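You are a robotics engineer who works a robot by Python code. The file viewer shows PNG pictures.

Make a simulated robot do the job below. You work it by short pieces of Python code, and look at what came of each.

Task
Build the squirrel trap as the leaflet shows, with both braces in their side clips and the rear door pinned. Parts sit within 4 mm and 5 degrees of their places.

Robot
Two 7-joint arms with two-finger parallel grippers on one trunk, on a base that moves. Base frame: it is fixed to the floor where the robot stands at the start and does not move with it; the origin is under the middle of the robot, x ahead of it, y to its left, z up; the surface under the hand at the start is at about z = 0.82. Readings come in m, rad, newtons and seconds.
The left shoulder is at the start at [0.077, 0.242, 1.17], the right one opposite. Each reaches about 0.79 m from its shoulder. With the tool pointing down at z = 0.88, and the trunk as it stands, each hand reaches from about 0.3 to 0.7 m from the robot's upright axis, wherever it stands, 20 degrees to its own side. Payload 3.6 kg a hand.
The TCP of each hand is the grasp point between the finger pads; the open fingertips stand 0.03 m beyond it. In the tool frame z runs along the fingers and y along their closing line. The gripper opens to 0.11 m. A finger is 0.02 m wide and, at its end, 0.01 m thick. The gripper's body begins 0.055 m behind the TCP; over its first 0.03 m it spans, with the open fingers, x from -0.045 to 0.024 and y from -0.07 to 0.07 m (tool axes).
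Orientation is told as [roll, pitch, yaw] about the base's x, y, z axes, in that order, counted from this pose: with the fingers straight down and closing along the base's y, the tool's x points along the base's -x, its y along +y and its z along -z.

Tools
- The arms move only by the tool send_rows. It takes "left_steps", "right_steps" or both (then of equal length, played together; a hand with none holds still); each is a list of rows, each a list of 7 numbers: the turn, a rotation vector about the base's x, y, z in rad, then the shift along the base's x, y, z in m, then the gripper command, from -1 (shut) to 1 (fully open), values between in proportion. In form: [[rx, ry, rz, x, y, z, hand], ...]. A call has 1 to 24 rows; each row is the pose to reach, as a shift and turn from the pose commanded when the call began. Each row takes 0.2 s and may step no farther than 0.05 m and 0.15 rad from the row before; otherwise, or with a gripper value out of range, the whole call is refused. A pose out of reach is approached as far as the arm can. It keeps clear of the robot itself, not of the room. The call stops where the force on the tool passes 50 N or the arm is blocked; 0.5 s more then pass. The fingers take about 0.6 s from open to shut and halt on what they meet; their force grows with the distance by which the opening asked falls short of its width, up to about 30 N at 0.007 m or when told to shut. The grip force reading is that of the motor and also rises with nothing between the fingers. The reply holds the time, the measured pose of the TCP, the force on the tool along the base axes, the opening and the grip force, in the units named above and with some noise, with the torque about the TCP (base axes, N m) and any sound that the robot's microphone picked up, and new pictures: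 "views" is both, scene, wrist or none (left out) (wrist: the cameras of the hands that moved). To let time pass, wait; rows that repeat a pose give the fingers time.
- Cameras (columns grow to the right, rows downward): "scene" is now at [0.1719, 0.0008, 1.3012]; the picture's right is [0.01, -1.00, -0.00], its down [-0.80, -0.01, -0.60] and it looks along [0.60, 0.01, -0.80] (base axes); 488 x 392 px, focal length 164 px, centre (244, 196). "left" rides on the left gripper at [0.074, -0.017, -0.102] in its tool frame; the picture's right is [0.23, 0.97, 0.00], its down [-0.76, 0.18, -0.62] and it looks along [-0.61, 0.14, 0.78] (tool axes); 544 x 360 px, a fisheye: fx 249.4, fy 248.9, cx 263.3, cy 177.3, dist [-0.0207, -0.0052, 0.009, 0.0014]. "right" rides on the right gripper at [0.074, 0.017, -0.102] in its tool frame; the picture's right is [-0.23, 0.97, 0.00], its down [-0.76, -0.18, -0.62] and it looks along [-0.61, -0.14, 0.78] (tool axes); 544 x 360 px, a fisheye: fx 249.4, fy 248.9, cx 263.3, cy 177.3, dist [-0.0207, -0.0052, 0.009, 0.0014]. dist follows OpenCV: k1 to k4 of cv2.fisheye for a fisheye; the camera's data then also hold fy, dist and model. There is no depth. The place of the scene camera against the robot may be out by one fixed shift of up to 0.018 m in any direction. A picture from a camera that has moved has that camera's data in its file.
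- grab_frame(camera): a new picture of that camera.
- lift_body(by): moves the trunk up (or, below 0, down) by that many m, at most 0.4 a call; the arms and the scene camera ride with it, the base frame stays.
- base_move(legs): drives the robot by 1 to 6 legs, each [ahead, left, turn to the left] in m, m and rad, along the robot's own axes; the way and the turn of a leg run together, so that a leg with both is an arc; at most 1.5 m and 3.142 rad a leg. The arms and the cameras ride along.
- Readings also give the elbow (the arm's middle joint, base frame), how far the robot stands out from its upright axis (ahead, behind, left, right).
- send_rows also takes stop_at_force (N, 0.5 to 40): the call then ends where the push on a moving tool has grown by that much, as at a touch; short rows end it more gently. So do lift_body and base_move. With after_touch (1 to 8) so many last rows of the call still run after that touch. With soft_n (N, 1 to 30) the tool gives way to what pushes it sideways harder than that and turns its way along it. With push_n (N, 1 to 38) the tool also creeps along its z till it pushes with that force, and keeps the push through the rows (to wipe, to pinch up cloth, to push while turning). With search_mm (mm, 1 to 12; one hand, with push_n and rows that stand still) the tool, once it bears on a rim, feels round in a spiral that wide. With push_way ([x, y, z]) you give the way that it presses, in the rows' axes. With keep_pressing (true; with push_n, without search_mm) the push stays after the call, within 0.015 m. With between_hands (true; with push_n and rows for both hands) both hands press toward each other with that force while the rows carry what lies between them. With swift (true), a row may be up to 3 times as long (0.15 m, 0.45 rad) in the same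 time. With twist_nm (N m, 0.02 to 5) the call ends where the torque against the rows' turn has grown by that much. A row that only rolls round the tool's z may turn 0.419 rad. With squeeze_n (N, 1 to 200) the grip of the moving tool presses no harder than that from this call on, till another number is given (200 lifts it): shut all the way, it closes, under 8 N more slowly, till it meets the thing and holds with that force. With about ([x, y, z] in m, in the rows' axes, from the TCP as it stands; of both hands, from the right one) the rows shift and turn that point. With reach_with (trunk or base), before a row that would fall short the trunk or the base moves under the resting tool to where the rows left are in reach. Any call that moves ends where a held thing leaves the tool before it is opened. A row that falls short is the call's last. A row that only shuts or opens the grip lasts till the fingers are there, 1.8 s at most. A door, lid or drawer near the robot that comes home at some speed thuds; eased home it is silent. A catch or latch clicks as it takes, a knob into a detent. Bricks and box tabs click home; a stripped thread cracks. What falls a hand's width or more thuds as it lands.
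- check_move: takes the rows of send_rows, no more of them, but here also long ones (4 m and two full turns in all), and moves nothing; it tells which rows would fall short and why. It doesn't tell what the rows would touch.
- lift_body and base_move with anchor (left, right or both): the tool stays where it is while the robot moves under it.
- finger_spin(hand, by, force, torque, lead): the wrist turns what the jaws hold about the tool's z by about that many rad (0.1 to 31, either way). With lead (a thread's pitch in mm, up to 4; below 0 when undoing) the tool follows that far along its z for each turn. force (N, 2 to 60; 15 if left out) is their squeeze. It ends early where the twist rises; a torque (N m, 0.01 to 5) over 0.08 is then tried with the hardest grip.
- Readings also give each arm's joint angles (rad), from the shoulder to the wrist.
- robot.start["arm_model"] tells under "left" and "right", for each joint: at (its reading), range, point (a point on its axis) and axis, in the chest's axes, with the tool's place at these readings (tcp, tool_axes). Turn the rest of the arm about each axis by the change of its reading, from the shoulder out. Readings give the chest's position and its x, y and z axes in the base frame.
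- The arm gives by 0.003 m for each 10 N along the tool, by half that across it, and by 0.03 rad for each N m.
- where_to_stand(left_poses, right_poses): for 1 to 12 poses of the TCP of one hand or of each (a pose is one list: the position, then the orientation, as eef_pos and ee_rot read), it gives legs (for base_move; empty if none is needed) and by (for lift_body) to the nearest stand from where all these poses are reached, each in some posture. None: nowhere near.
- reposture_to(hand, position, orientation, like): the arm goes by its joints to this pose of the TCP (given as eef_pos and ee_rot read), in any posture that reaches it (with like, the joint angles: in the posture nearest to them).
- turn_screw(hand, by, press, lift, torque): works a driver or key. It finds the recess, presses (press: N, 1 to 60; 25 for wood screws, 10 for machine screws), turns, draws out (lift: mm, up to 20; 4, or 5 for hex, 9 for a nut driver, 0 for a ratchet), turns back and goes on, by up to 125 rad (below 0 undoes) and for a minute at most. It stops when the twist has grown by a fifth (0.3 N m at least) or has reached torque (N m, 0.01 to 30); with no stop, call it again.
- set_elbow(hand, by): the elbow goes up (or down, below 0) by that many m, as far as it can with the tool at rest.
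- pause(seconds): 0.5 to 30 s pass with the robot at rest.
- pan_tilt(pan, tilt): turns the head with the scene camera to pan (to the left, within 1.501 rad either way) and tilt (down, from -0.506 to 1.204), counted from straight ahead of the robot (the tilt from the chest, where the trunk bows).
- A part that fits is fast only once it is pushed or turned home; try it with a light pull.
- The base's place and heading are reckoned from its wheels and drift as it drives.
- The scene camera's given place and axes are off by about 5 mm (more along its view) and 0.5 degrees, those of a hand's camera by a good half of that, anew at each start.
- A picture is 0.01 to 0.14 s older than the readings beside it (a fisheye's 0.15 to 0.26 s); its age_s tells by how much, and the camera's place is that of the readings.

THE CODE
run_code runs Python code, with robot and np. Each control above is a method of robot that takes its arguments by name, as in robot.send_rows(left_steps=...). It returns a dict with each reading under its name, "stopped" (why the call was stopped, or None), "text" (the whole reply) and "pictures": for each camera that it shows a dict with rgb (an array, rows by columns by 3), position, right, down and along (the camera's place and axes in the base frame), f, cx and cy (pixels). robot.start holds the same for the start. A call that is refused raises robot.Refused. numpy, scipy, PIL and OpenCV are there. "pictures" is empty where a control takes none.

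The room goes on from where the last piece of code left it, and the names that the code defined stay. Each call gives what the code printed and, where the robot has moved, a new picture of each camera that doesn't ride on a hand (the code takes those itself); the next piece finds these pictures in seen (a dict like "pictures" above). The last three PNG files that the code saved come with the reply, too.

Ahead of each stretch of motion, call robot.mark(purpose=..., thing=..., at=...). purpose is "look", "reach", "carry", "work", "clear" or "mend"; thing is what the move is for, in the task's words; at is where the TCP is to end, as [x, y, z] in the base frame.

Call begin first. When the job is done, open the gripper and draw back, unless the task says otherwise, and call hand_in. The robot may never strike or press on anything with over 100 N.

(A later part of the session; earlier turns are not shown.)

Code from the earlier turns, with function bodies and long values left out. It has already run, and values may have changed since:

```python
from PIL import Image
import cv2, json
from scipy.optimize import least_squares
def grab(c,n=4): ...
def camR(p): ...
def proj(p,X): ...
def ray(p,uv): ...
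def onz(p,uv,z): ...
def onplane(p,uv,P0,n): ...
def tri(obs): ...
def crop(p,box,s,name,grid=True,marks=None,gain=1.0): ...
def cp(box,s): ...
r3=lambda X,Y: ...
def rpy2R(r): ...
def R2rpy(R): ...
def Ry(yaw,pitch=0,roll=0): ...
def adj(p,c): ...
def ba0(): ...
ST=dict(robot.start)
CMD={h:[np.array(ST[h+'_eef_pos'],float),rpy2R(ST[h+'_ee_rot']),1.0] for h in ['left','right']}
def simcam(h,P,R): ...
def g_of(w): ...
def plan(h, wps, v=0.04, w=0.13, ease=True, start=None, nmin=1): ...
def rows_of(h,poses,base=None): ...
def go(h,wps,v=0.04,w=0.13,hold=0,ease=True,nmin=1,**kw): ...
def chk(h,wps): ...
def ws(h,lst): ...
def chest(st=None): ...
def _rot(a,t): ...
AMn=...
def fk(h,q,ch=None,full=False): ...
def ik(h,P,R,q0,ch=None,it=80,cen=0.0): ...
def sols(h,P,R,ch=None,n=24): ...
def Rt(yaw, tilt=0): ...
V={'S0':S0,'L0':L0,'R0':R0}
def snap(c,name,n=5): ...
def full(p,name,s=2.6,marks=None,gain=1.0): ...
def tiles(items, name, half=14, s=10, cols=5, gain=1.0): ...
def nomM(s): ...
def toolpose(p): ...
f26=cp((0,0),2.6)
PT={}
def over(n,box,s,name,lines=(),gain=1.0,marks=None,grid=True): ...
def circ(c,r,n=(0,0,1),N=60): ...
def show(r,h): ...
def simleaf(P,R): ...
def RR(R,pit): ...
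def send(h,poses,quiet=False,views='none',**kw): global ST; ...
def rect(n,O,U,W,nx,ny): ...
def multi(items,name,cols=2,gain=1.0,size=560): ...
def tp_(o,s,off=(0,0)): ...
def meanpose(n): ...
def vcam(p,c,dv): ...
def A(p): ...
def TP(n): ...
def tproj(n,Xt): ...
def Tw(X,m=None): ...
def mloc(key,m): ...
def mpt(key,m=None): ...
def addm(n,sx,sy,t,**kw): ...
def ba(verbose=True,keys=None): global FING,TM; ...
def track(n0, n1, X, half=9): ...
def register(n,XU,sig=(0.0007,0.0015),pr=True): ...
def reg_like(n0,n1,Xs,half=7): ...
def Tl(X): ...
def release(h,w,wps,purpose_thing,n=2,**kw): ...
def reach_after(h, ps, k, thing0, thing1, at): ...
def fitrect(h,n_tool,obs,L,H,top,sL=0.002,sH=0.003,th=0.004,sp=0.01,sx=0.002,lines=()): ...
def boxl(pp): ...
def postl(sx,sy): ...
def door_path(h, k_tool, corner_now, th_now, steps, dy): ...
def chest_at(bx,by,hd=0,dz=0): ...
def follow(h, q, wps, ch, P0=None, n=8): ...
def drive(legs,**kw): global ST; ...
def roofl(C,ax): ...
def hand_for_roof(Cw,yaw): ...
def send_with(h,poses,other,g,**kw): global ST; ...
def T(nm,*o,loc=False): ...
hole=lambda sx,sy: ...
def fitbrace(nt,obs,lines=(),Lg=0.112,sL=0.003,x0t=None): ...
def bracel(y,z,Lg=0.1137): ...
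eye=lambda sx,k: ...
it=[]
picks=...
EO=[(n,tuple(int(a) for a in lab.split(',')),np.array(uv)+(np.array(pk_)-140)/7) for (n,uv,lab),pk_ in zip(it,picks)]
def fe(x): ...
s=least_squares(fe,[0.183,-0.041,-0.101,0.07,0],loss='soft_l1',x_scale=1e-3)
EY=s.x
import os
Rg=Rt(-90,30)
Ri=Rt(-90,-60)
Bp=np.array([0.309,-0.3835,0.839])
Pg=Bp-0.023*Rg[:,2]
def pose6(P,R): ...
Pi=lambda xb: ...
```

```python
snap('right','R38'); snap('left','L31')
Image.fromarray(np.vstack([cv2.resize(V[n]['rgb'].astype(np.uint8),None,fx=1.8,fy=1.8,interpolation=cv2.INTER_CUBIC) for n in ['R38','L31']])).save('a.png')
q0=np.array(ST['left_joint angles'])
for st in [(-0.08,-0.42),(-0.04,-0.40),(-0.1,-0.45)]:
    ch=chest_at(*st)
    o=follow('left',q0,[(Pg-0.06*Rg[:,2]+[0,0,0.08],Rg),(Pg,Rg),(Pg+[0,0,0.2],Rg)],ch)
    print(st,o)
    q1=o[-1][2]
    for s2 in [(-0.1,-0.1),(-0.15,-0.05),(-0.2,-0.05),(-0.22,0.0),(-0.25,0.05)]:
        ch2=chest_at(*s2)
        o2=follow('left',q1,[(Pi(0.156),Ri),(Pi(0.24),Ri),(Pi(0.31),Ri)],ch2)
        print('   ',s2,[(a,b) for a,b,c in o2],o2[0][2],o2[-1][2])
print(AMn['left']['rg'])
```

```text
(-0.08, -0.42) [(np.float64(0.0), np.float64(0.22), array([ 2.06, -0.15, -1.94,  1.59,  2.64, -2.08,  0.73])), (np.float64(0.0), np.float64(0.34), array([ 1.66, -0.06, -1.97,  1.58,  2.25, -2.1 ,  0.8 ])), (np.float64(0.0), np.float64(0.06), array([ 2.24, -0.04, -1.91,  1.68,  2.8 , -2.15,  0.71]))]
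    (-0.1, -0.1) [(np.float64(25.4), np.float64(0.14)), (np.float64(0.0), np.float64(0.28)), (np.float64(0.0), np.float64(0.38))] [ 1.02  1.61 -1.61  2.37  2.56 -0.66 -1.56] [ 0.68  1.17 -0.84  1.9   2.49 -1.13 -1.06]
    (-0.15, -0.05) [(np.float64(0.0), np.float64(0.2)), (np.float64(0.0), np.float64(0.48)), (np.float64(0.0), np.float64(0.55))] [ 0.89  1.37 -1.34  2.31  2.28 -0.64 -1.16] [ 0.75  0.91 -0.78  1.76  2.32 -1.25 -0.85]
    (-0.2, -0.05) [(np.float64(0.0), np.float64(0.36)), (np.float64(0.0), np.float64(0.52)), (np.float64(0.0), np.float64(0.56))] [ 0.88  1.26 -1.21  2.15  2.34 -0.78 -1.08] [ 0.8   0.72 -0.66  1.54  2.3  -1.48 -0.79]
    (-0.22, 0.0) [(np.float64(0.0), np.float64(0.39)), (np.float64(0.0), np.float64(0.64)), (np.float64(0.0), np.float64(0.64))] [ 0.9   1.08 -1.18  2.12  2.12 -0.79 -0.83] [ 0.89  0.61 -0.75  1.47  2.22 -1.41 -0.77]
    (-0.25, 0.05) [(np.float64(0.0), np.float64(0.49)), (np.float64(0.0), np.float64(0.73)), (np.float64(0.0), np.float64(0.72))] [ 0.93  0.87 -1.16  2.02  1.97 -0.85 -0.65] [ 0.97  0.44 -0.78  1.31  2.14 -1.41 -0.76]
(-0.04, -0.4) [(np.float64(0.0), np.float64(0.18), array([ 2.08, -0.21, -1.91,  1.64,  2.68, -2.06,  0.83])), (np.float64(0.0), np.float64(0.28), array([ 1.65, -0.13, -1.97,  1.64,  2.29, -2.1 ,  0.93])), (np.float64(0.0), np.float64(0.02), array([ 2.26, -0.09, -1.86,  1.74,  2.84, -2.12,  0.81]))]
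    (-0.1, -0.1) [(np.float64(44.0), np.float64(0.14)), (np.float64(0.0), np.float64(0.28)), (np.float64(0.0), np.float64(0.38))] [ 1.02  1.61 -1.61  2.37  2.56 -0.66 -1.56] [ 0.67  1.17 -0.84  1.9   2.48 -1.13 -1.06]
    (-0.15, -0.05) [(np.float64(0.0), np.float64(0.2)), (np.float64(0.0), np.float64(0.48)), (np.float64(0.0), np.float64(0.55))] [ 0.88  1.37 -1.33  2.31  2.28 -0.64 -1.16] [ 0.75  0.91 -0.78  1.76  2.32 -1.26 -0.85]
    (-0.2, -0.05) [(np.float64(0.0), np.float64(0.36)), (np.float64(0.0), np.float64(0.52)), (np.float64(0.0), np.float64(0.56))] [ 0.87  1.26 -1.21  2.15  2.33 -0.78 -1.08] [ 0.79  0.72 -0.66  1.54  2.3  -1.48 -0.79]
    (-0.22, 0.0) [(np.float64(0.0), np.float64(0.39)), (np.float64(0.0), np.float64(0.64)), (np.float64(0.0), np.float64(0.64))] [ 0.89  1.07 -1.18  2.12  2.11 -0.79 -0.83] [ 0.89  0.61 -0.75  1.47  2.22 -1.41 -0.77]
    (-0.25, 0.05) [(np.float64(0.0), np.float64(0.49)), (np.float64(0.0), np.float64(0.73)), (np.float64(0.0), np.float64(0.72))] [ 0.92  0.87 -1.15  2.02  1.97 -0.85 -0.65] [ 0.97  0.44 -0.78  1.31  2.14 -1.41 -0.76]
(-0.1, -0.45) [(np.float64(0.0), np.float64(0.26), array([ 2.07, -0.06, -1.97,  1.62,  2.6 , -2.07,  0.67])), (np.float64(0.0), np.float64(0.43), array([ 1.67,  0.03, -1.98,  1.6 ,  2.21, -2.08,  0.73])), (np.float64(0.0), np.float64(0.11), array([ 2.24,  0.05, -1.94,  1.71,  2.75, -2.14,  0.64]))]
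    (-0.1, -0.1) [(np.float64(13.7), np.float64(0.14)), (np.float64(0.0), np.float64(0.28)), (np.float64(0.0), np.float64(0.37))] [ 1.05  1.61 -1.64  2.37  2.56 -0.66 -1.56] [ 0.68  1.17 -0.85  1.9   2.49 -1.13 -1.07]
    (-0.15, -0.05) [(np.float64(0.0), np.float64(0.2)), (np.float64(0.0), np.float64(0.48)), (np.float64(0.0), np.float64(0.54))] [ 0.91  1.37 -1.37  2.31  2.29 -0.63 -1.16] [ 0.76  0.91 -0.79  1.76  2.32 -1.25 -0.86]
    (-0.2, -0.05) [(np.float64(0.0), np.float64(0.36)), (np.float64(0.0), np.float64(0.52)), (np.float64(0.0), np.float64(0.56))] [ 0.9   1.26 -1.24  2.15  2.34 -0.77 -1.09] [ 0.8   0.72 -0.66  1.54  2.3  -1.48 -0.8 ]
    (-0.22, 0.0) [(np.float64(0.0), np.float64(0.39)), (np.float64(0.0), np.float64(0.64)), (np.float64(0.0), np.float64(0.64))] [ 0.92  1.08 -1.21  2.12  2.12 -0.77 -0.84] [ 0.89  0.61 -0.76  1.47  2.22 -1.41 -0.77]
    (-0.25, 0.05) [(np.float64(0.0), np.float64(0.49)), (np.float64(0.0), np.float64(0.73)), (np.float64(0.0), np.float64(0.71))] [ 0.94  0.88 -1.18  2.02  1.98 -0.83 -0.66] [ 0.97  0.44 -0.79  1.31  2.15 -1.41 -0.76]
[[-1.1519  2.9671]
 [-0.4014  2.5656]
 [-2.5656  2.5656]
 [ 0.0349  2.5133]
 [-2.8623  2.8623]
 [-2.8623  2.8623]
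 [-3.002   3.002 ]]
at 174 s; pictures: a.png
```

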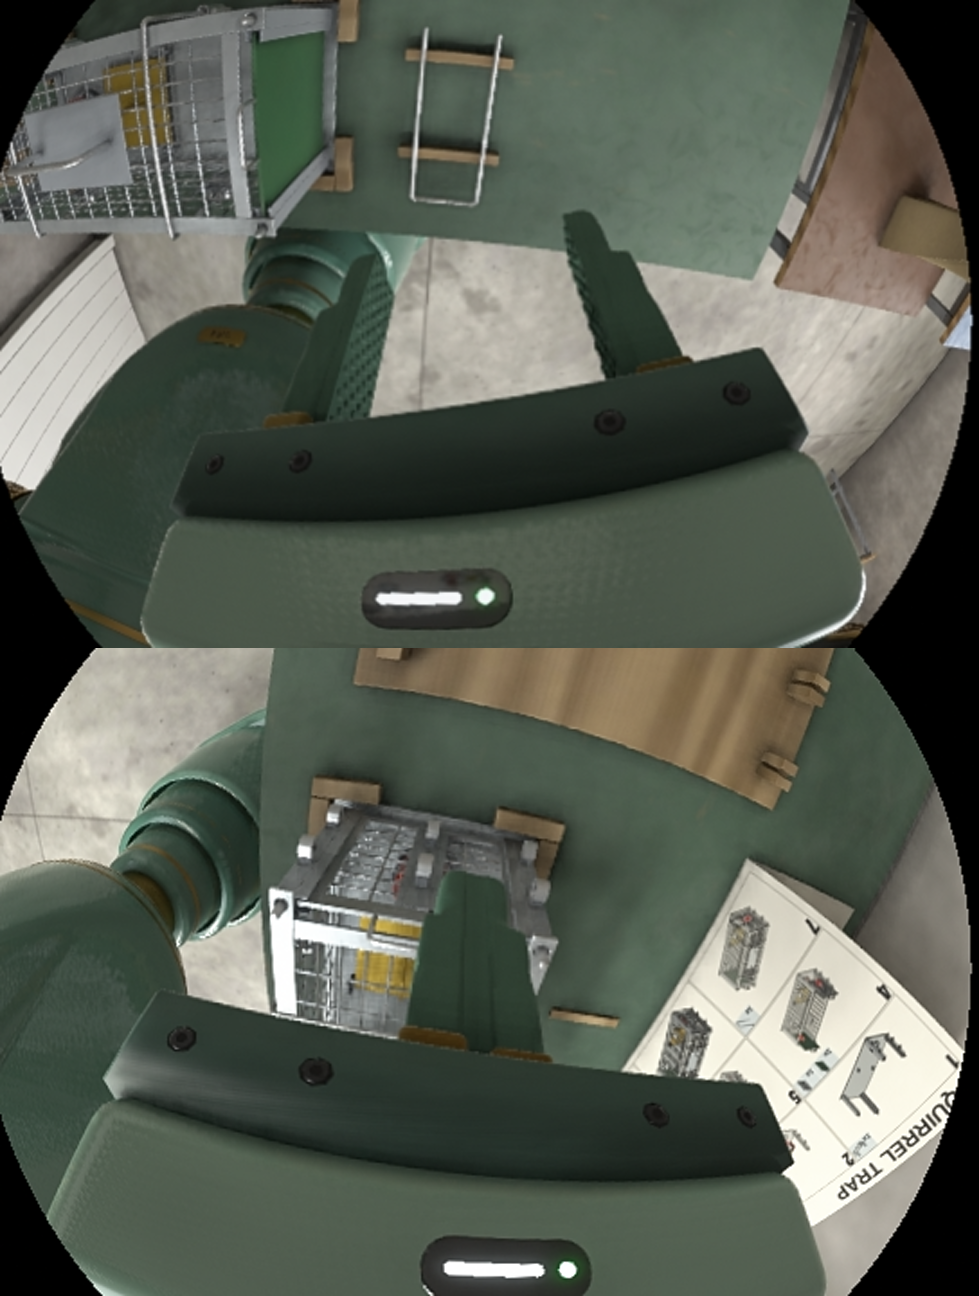

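```python
robot.mark(purpose='reach',thing='pin',at=[float(x) for x in Pg])
r=drive([[-0.085,-0.275,0]])
snap('scene','S23'); snap('left','L32'); snap('right','R39')
Ppre=Pg-0.035*Rg[:,2]
chk('left',[([0.318,-0.33,1.045],Rt(-90,18),None),(Pg-0.075*Rg[:,2]+[0,0.01,0.02],Rg,None),(Ppre,Rg,None),(Pg,Rg,None),(Pg+[0,0,0.06],Rg,None)])
pinm=[PT[k] for k in ['pinNL','pinNR','pinFL','pinFR']]
full('S23','a.png',marks=pinm)
```

```text
base [-0.0823, -0.4232, 0.009] [-0.0246 -0.4199  1.1758] None [0.5, 0.315, 0.573, 0.557]
t=176.6 left P=[ 0.3391 -0.136   1.0592] cmd=[ 0.3412 -0.1359  1.06  ] rpy=[ -0.11   0.11 -89.61] F=[0.1, -0.1, 0.1] T=[-0.04, 0.02, 0.03] open=0.0001 gf=23.2 q=[2.257, 1.059, -1.943, 2.068, 2.428, -1.864, -0.019]
t=176.6 right P=[ 0.3204 -0.6693  1.1196] cmd=[ 0.3202 -0.6711  1.12  ] rpy=[   0.     -0.11 -159.28] F=[-0.4, 0.5, 0.5] T=[0.0, 0.01, 0.0] open=0.0598 gf=0.1 q=[2.239, 1.014, -1.7, 2.094, -1.902, 2.101, 0.017]
every row is in reach
at 177 s; pictures: scene, a.png
```

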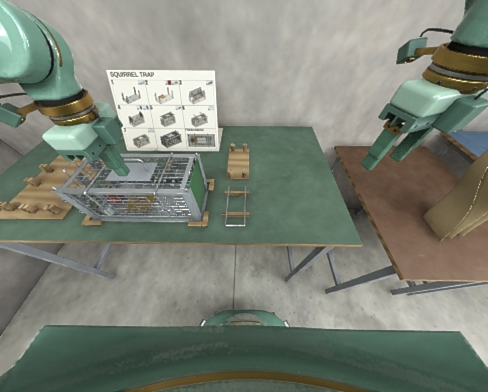

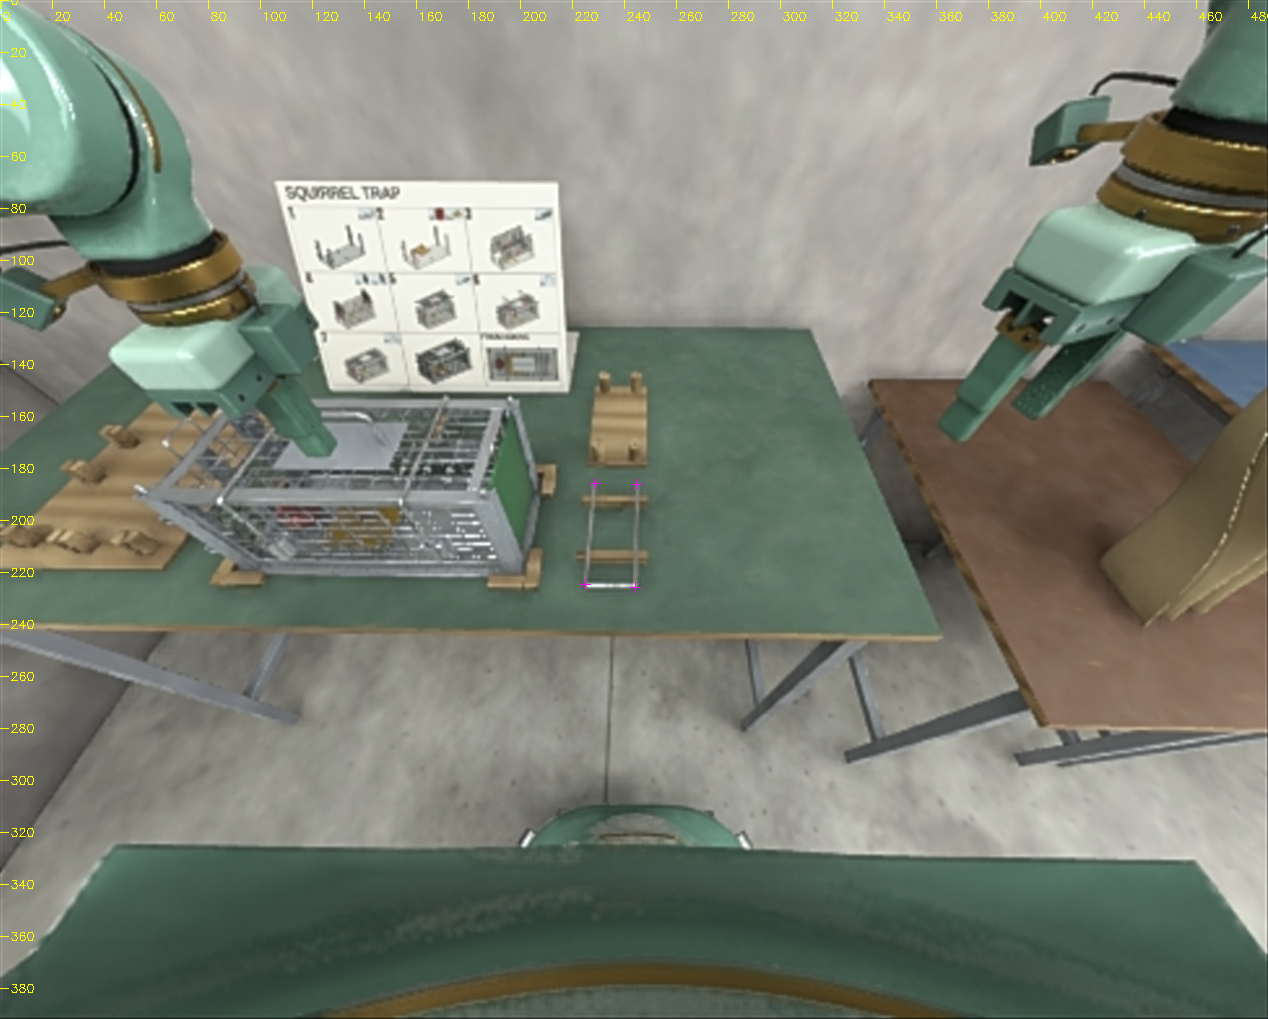

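```python
r=go('left',[([0.318,-0.33,1.045],Rt(-90,18),g_of(0.022)),(Pg-0.075*Rg[:,2]+[0,0.01,0.02],Rg,None),(Ppre,Rg,None)],hold=2)
snap('left','L33'); snap('scene','S24')
full('L33','a.png',marks=pinm)
```

```text
t=179.5 left P=[ 0.3071 -0.4133  0.8903] cmd=[ 0.309  -0.4125  0.8892] rpy=[  0.11  30.02 -89.73] F=[-0.6, 0.3, -0.8] T=[-0.01, -0.02, 0.02] open=0.0217 gf=0.1 q=[1.861, -0.187, -2.101, 1.538, 2.377, -1.878, 0.656]
  | left joints allow a turn about the tool's z of: [4.189, -2.618]
at 179 s; pictures: scene, a.png
```

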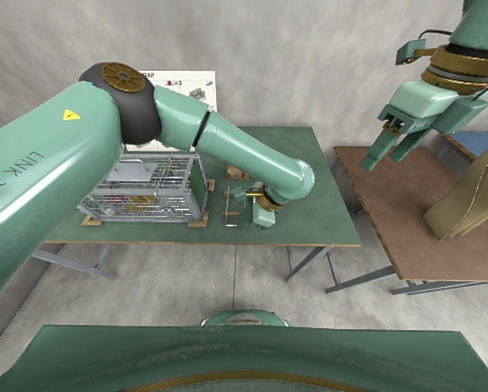

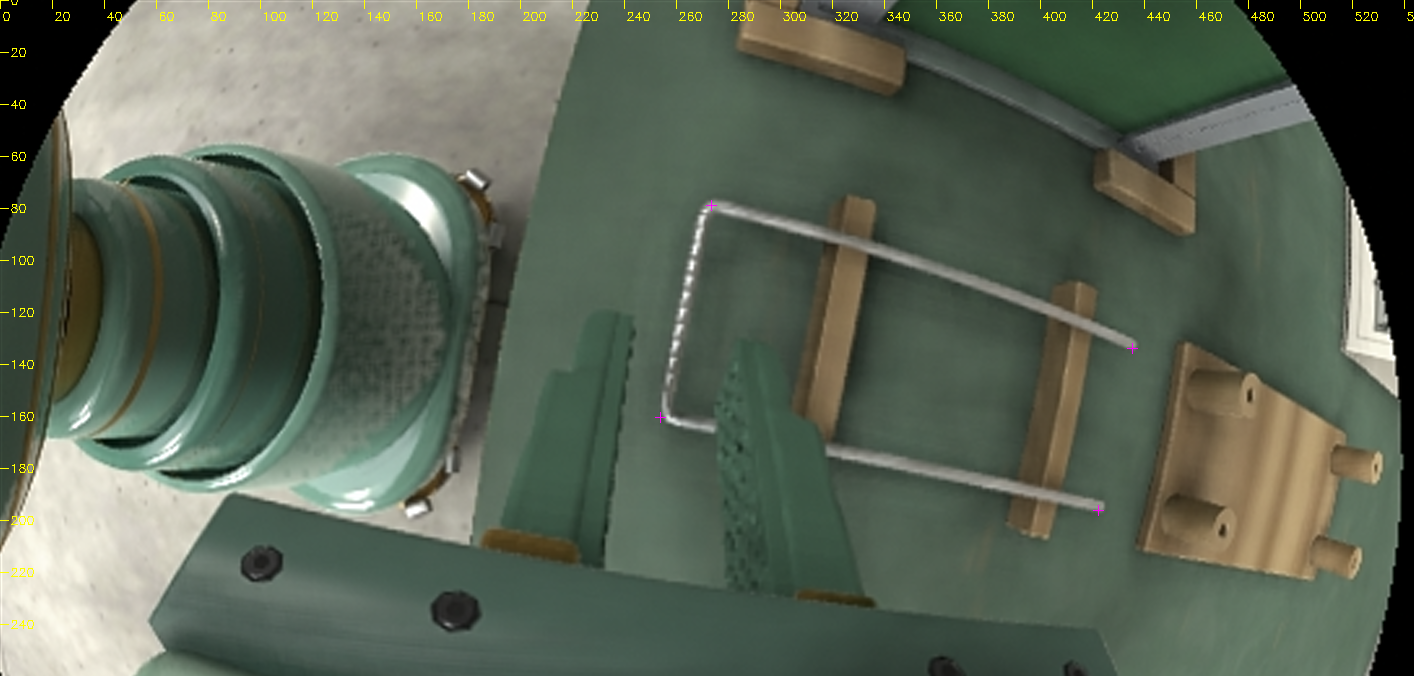

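```python
def sub_line(n,p0,p1,N=25,half=6,trim=(0.1,0.9),chan=None,skip=None):
    # centre points of a bright wire between pixel p0 and p1 (list of px points allowed)
    from scipy.ndimage import map_coordinates
    im=V[n]['rgb'].astype(float); g=im[...,0] if chan is None else im[...,chan]
    out=[]
    for a,b in zip(p0,p1):
        d=(b-a)/np.linalg.norm(b-a); nn=np.array([-d[1],d[0]]); s=np.linspace(-half,half,49)
        pr=np.mean([map_coordinates(g,[(a+k*d)[1]+s*nn[1],(a+k*d)[0]+s*nn[0]],order=1) for k in (-1.5,-0.5,0.5,1.5)],0)
        bg=np.linspace(pr[:4].mean(),pr[-4:].mean(),len(s)); w=pr-bg
        m=w>0.4*w.max(); 
        out.append((a+nn*(s[m].min()+s[m].max())/2,s[m].max()-s[m].min(),w.max()))
    return out
tiles([('L33',(272,79),'NL'),('L33',(256.5,161),'NR'),('L33',(435.5,133),'FL'),('L33',(423,194.5),'FR')],'a.png',half=14,s=12,cols=4)
a=A('L33')
for z in (0.837,0.838,0.839,0.840):
    X=[onz(a,uv,z) for uv in [(272,79),(256.5,161),(435.5,133),(423,194.5)]]
    print(z,np.round(X,4)[:,:2].tolist(),np.linalg.norm(X[0]-X[1]).round(4),np.linalg.norm(X[2]-X[3]).round(4))
print(TP('L33'))
```

```text
0.837 [[0.3086, -0.3534], [0.31, -0.4137], [0.4685, -0.352], [0.4687, -0.4117]] 0.0603 0.0597
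0.838 [[0.3085, -0.3537], [0.3099, -0.4136], [0.4675, -0.3523], [0.4677, -0.4117]] 0.0599 0.0594
0.839 [[0.3084, -0.354], [0.3098, -0.4136], [0.4665, -0.3526], [0.4667, -0.4116]] 0.0596 0.059
0.84 [[0.3083, -0.3542], [0.3097, -0.4135], [0.4655, -0.3528], [0.4657, -0.4115]] 0.0593 0.0587
(array([ 0.3067, -0.4141,  0.8892]), array([[-0.0042,  1.    , -0.0025],
       [ 0.8671,  0.0049,  0.4981],
       [ 0.4981, -0.0001, -0.8671]]))
at 179 s; pictures: a.png
```

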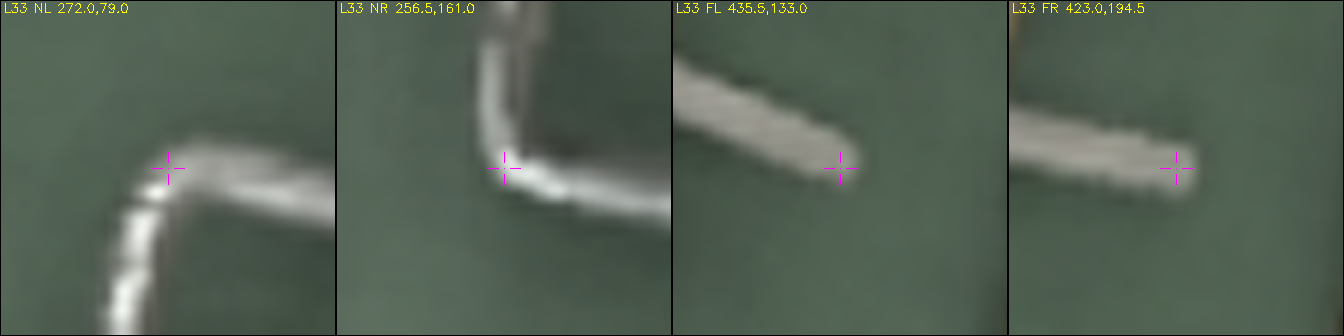

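```python
Rg2=Rt(-89.6,30)
Bp=np.array([0.3098,-0.3836,0.838])
Pg2=Bp-0.023*Rg2[:,2]+[0.0018,0.001,0]
r=go('left',[(Pg2,Rg2,None)],v=0.014,hold=2)
snap('left','L34')
pinm=[onz(A('L33'),uv,0.838) for uv in [(273.3,79.8),(257.8,160.5),(435.0,133),(422.8,194.5)]]
full('L34','a.png',marks=pinm)
P,R=TP('L34'); print([((X-P)@R*1000).round(1) for X in pinm])
```

```text
t=180.9 left P=[ 0.3075 -0.3955  0.8579] cmd=[ 0.3117 -0.3941  0.8579] rpy=[  0.    30.02 -89.73] F=[-0.1, 0.6, -0.6] T=[-0.01, 0.04, -0.02] open=0.0217 gf=0.0 q=[1.794, -0.145, -2.143, 1.555, 2.276, -1.831, 0.642]
  | left joints allow a turn about the tool's z of: [4.189, -2.618]
[array([26.5,  1.3, 38.6]), array([-24.7,   2.1,   9.3]), array([ 27. , 158.6,  38.8]), array([-24.4, 158.9,   9.3])]
at 181 s; pictures: scene, a.png
```

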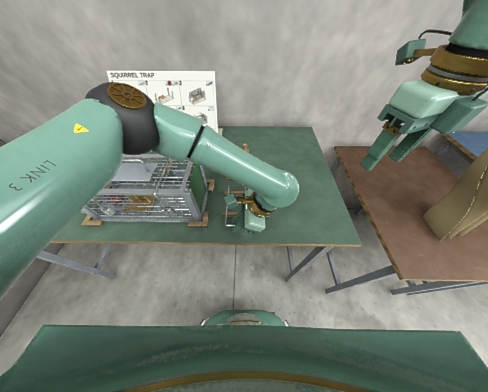

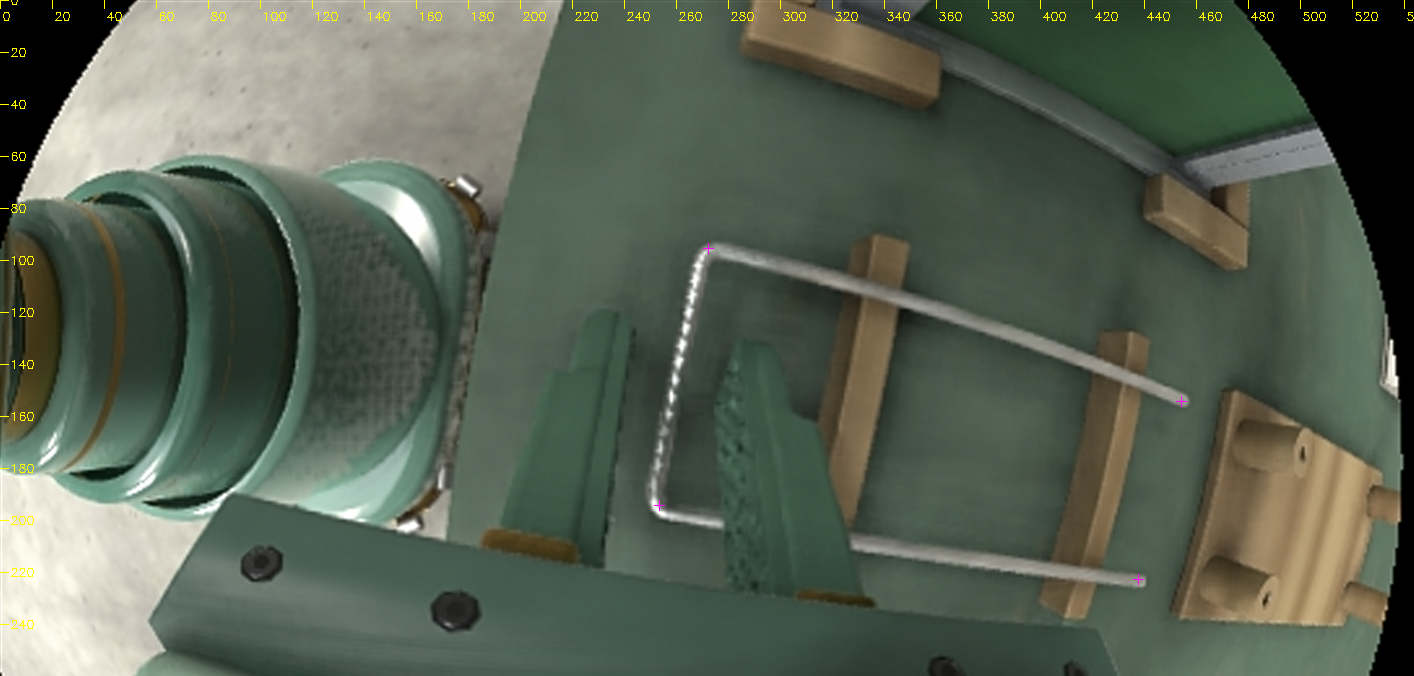

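```python
P0=CMD['left'][0]+[0.001,0,0]
r=send('left',[(P0,Rg2,-1.0)]*4)
snap('left','L35')
full('L35','a.png',marks=pinm)
```

```text
t=181.8 left P=[ 0.31   -0.3958  0.8577] cmd=[ 0.3127 -0.3941  0.8579] rpy=[  0.11  30.02 -89.61] F=[0.2, 0.4, 0.4] T=[-0.05, -0.02, -0.01] open=0.0027 gf=29.6 q=[1.792, -0.147, -2.143, 1.55, 2.276, -1.833, 0.641]
  | left joints allow a turn about the tool's z of: [4.189, -2.618]
at 182 s; pictures: scene, a.png
```

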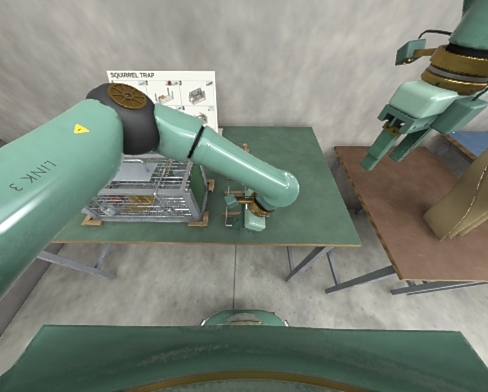

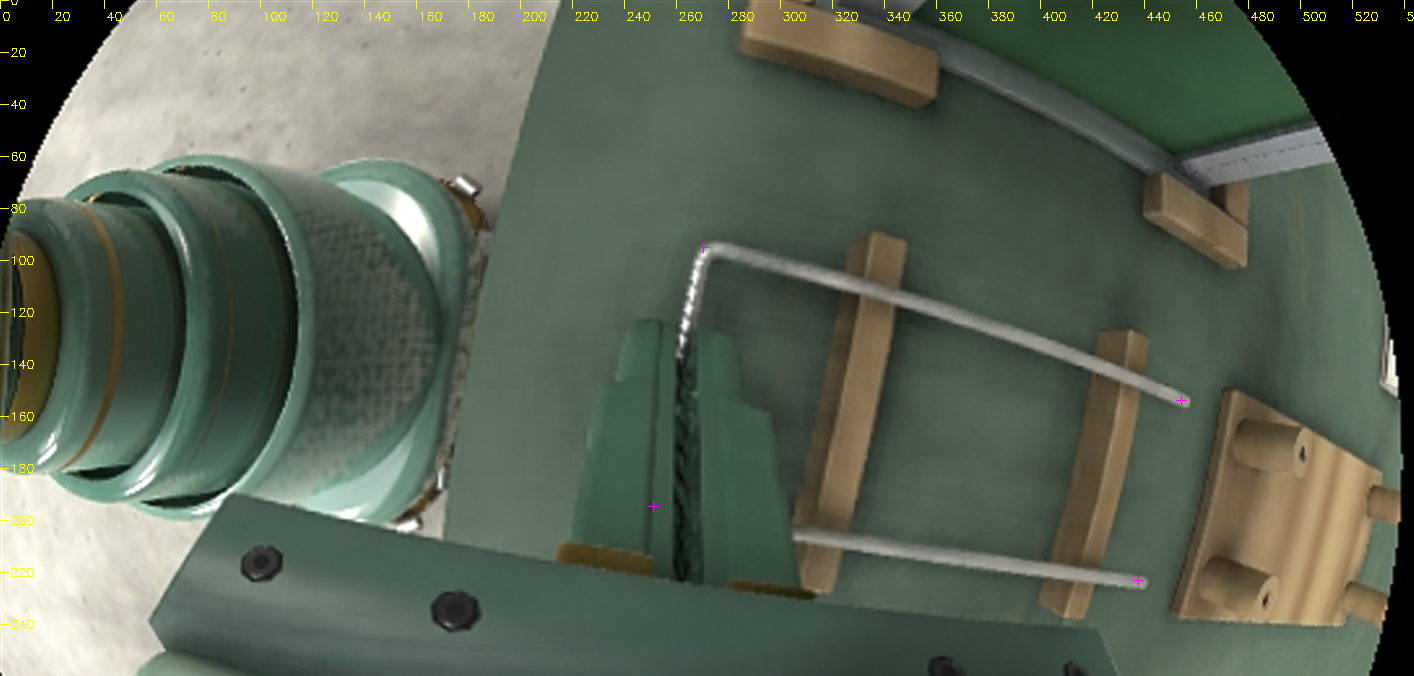

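```python
robot.mark(purpose='carry',thing='pin',at=[0.156,0.113,0.9085])
P0=CMD['left'][0].copy()
r=go('left',[(P0+[0,0,0.04],Rg2,None)],v=0.016,hold=1)
snap('left','L36'); snap('scene','S25')
a=crop(V['L35'],(230,70,480,250),4,None); b=crop(V['L36'],(230,70,480,250),4,None)
Image.fromarray(np.vstack([a,b])).save('a.png')
```

```text
t=183.1 left P=[ 0.3102 -0.3945  0.8982] cmd=[ 0.3127 -0.3941  0.8979] rpy=[ -0.06  29.91 -89.78] F=[1.7, 0.4, 0.1] T=[-0.02, 0.03, 0.04] open=0.0027 gf=29.8 q=[1.894, -0.127, -2.105, 1.606, 2.37, -1.868, 0.648]
  | left joints allow a turn about the tool's z of: [4.189, -2.793]
at 183 s; pictures: scene, a.png
```

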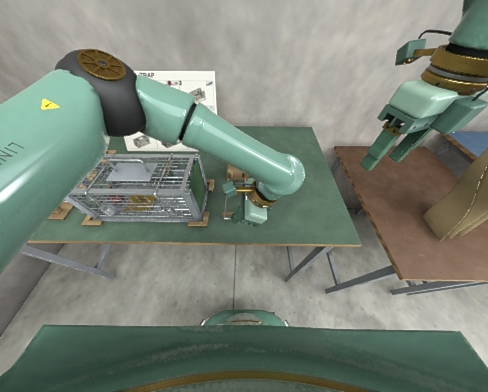

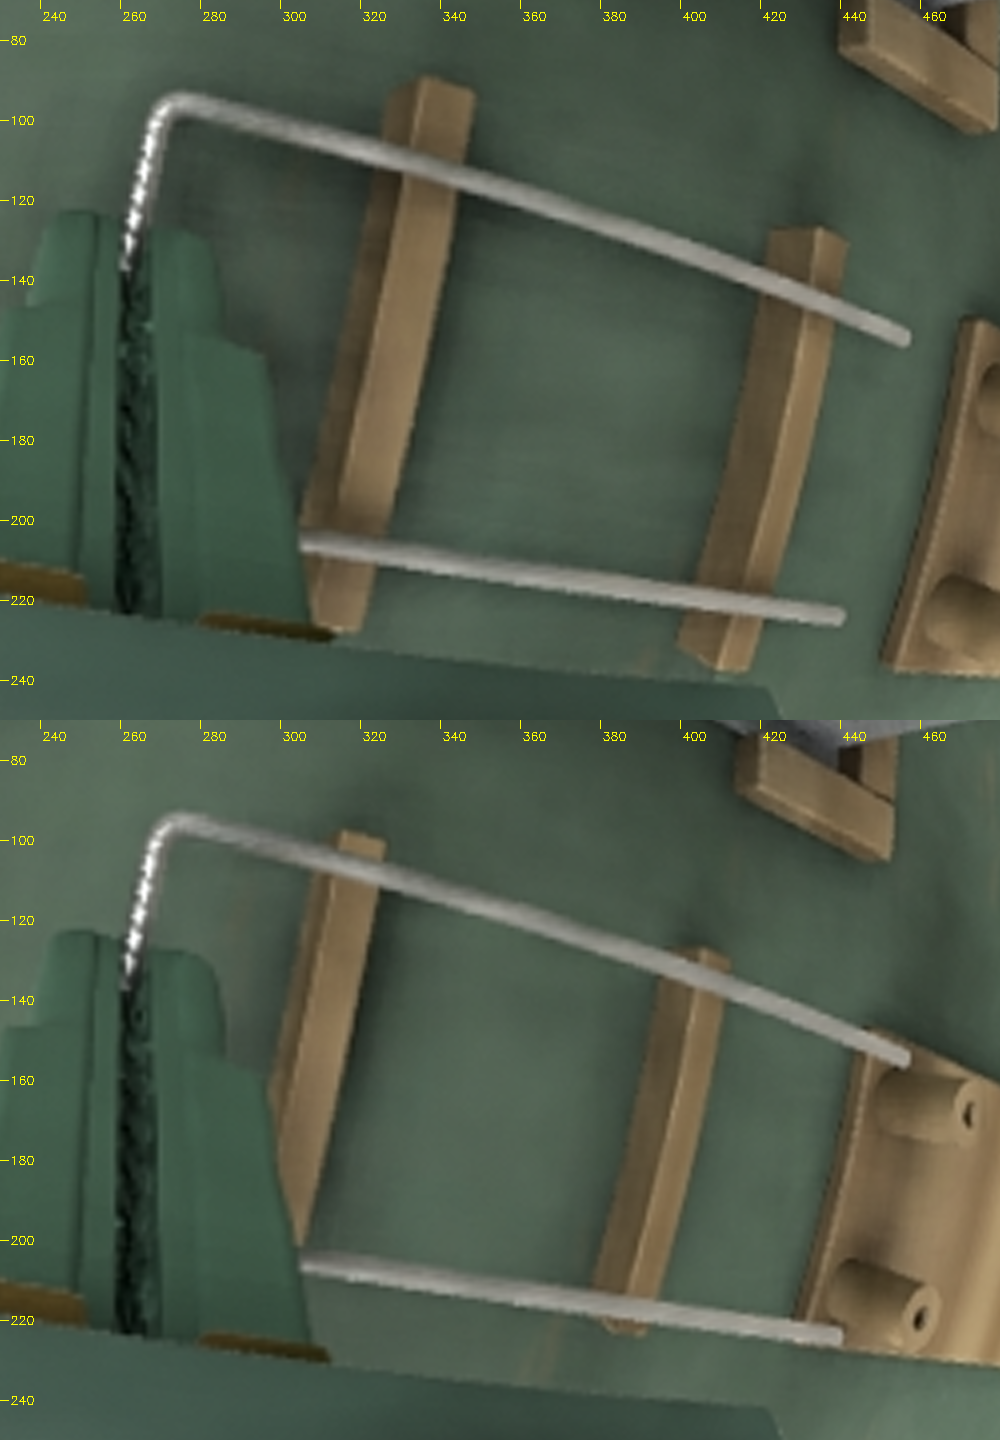

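```python
wp=[([0.305,-0.388,0.97],Rt(-90,12),None),([0.296,-0.355,1.05],Rt(-90,-25),None),([0.29,-0.31,1.08],Rt(-90,-60),None)]
chk('left',wp)
q0=np.array(ST['left_joint angles'])
o=follow('left',q0,[(p,R) for p,R,g in wp],chest())
print(o)
print(follow('left',o[-1][2],[(Pi(0.156),Ri),(Pi(0.24),Ri),(Pi(0.31),Ri)],chest_at(-0.22,0.0)))
```

```text
every row is in reach
[(np.float64(0.0), np.float64(0.58), array([ 1.88,  0.19, -1.78,  1.89,  2.29, -1.9 ,  0.7 ])), (np.float64(0.0), np.float64(0.3), array([ 1.7 ,  0.72, -1.37,  2.21,  2.15, -1.54,  0.37])), (np.float64(0.0), np.float64(0.22), array([ 1.2 ,  1.11, -0.96,  2.3 ,  2.29, -1.04, -0.32]))]
[(np.float64(0.0), np.float64(0.39), array([ 0.72,  1.03, -0.97,  2.12,  2.07, -0.9 , -0.75])), (np.float64(0.0), np.float64(0.68), array([ 0.8 ,  0.81, -0.85,  1.8 ,  2.18, -1.18, -0.75])), (np.float64(0.0), np.float64(0.67), array([ 0.85,  0.58, -0.69,  1.47,  2.19, -1.46, -0.74]))]
at 183 s; pictures: scene
```

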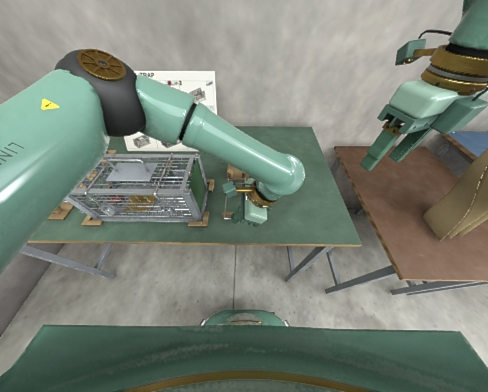

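```python
r=go('left',wp,v=0.035,w=0.12,hold=1)
print(r['left_elbow'],r['stands out'])
snap('left','L37'); snap('scene','S26')
full('L37','a.png')
```

```text
t=187.0 left P=[ 0.2878 -0.3099  1.0789] cmd=[ 0.29 -0.31  1.08] rpy=[  0.11 -59.82 -90.07] F=[-0.1, 0.3, -0.2] T=[0.03, 0.0, 0.0] open=0.0027 gf=30.7 q=[1.403, 1.161, -1.208, 2.309, 2.33, -0.923, -0.419]
  | left joints allow a turn about the tool's z of: [3.84, -4.014]
[0.1334, 0.0955, 1.1363] [0.499, 0.315, 0.585, 0.558]
at 187 s; pictures: scene, a.png
```

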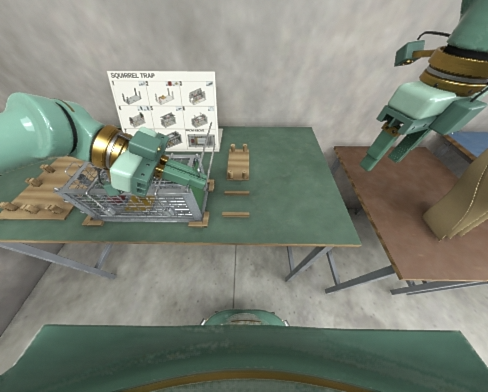

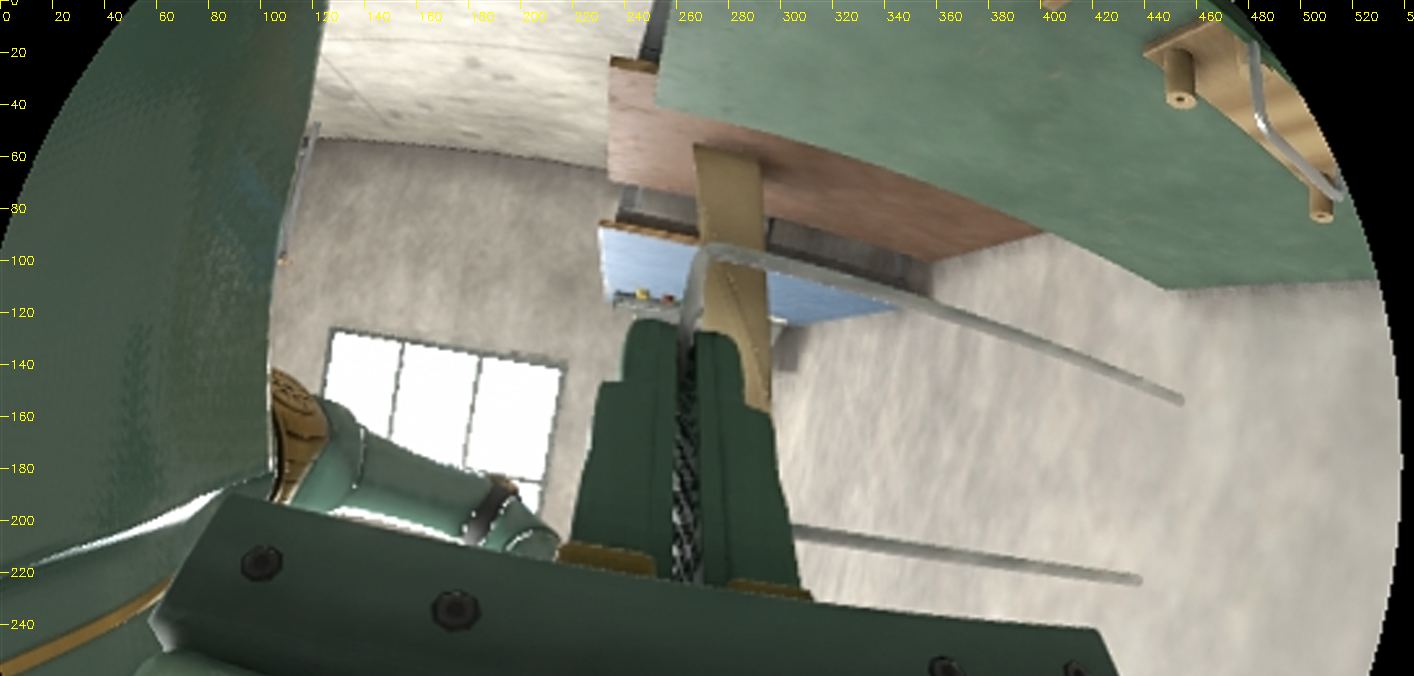

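```python
snap('right','R40')
p=A('R40')
ms=[[x,y,0] for x in (-0.3,-0.55) for y in (-0.7,-0.35,0,0.35)]
Image.fromarray(crop(p,(0,0,544,360),2.4,None,marks=ms)).save('a.png')
p=A('L31'); Image.fromarray(crop(p,(0,0,544,360),2.4,None,marks=ms+[[0,0.35,0],[0,0.6,0],[-0.3,0.6,0]])).save('b.png')
```

```text
at 187 s; pictures: a.png, b.png
```

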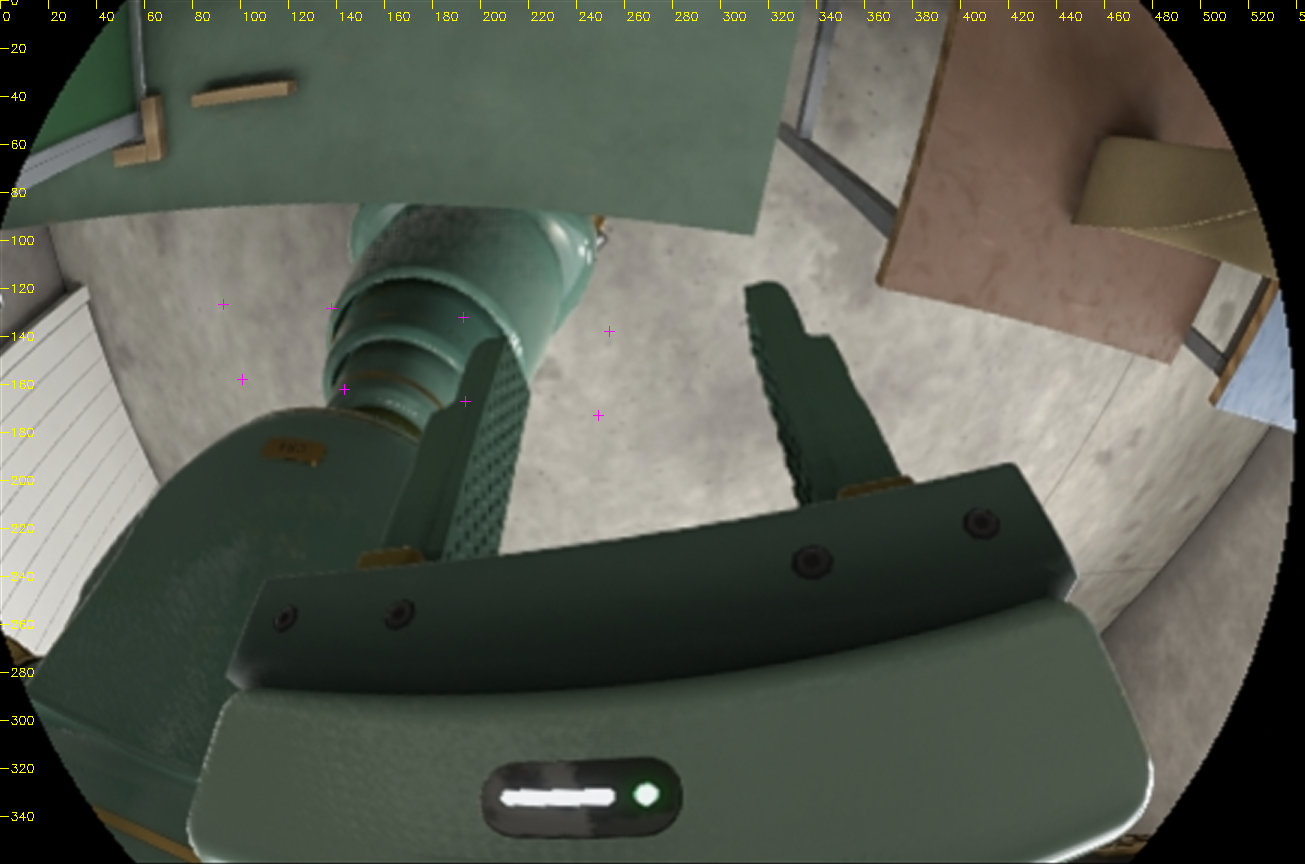

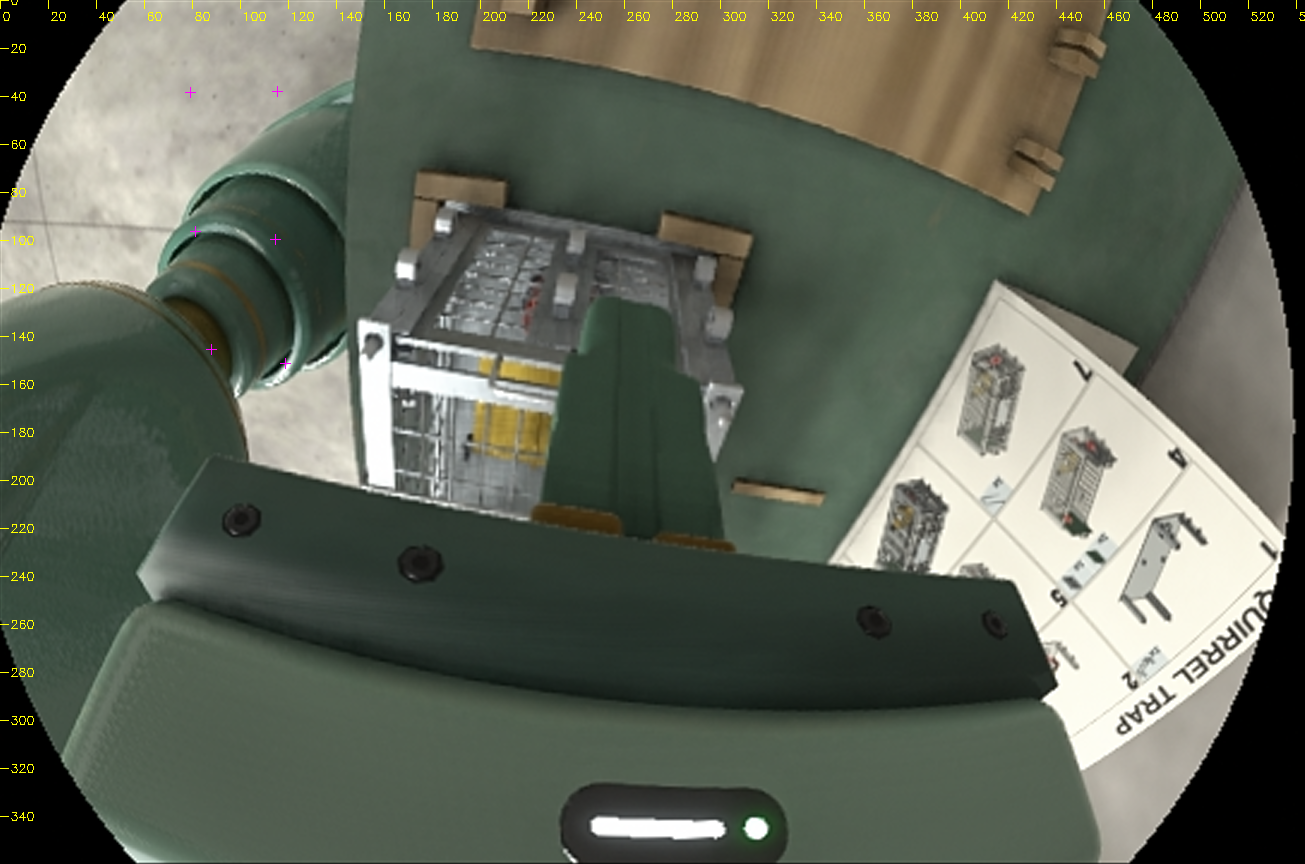

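```python
r=drive([[-0.137,0.423,0]])
snap('left','L38'); snap('scene','S27')
print(EY)
eyes=[Tw([x,0.1858,z]) for x in (-0.07,0.001,0.07) for z in (-0.0392,-0.0988)]
print(np.round(eyes,4))
full('L38','a.png',marks=eyes); full('S27','b.png',marks=eyes+[Tw([sx*0.07,sy*0.17,0.0]) for sx in(-1,1) for sy in (-1,1)])
```

```text
base [-0.2175, -0.0036, 0.01] [-0.1644 -0.0048  1.1786] None [0.499, 0.312, 0.585, 0.557]
t=190.6 left P=[0.1489 0.1062 1.0797] cmd=[0.1513 0.1059 1.08  ] rpy=[ -0.11 -59.99 -89.73] F=[-0.3, 0.0, -1.1] T=[0.02, 0.04, 0.01] open=0.0027 gf=29.4 q=[1.403, 1.159, -1.208, 2.309, 2.328, -0.925, -0.415]
t=190.6 right P=[ 0.1842 -0.253   1.1195] cmd=[ 0.1828 -0.2551  1.12  ] rpy=[  -0.06    0.   -159.17] F=[0.8, 0.0, -0.2] T=[0.01, 0.02, 0.01] open=0.0598 gf=0.0 q=[2.229, 1.014, -1.703, 2.096, -1.906, 2.093, 0.021]
[ 0.1858 -0.0392 -0.0988  0.07    0.0013]
[[0.3356 0.0934 0.9266]
 [0.3356 0.0934 0.867 ]
 [0.4066 0.0938 0.9266]
 [0.4066 0.0938 0.867 ]
 [0.4756 0.0941 0.9266]
 [0.4756 0.0941 0.867 ]]
at 191 s; pictures: scene, a.png, b.png
```

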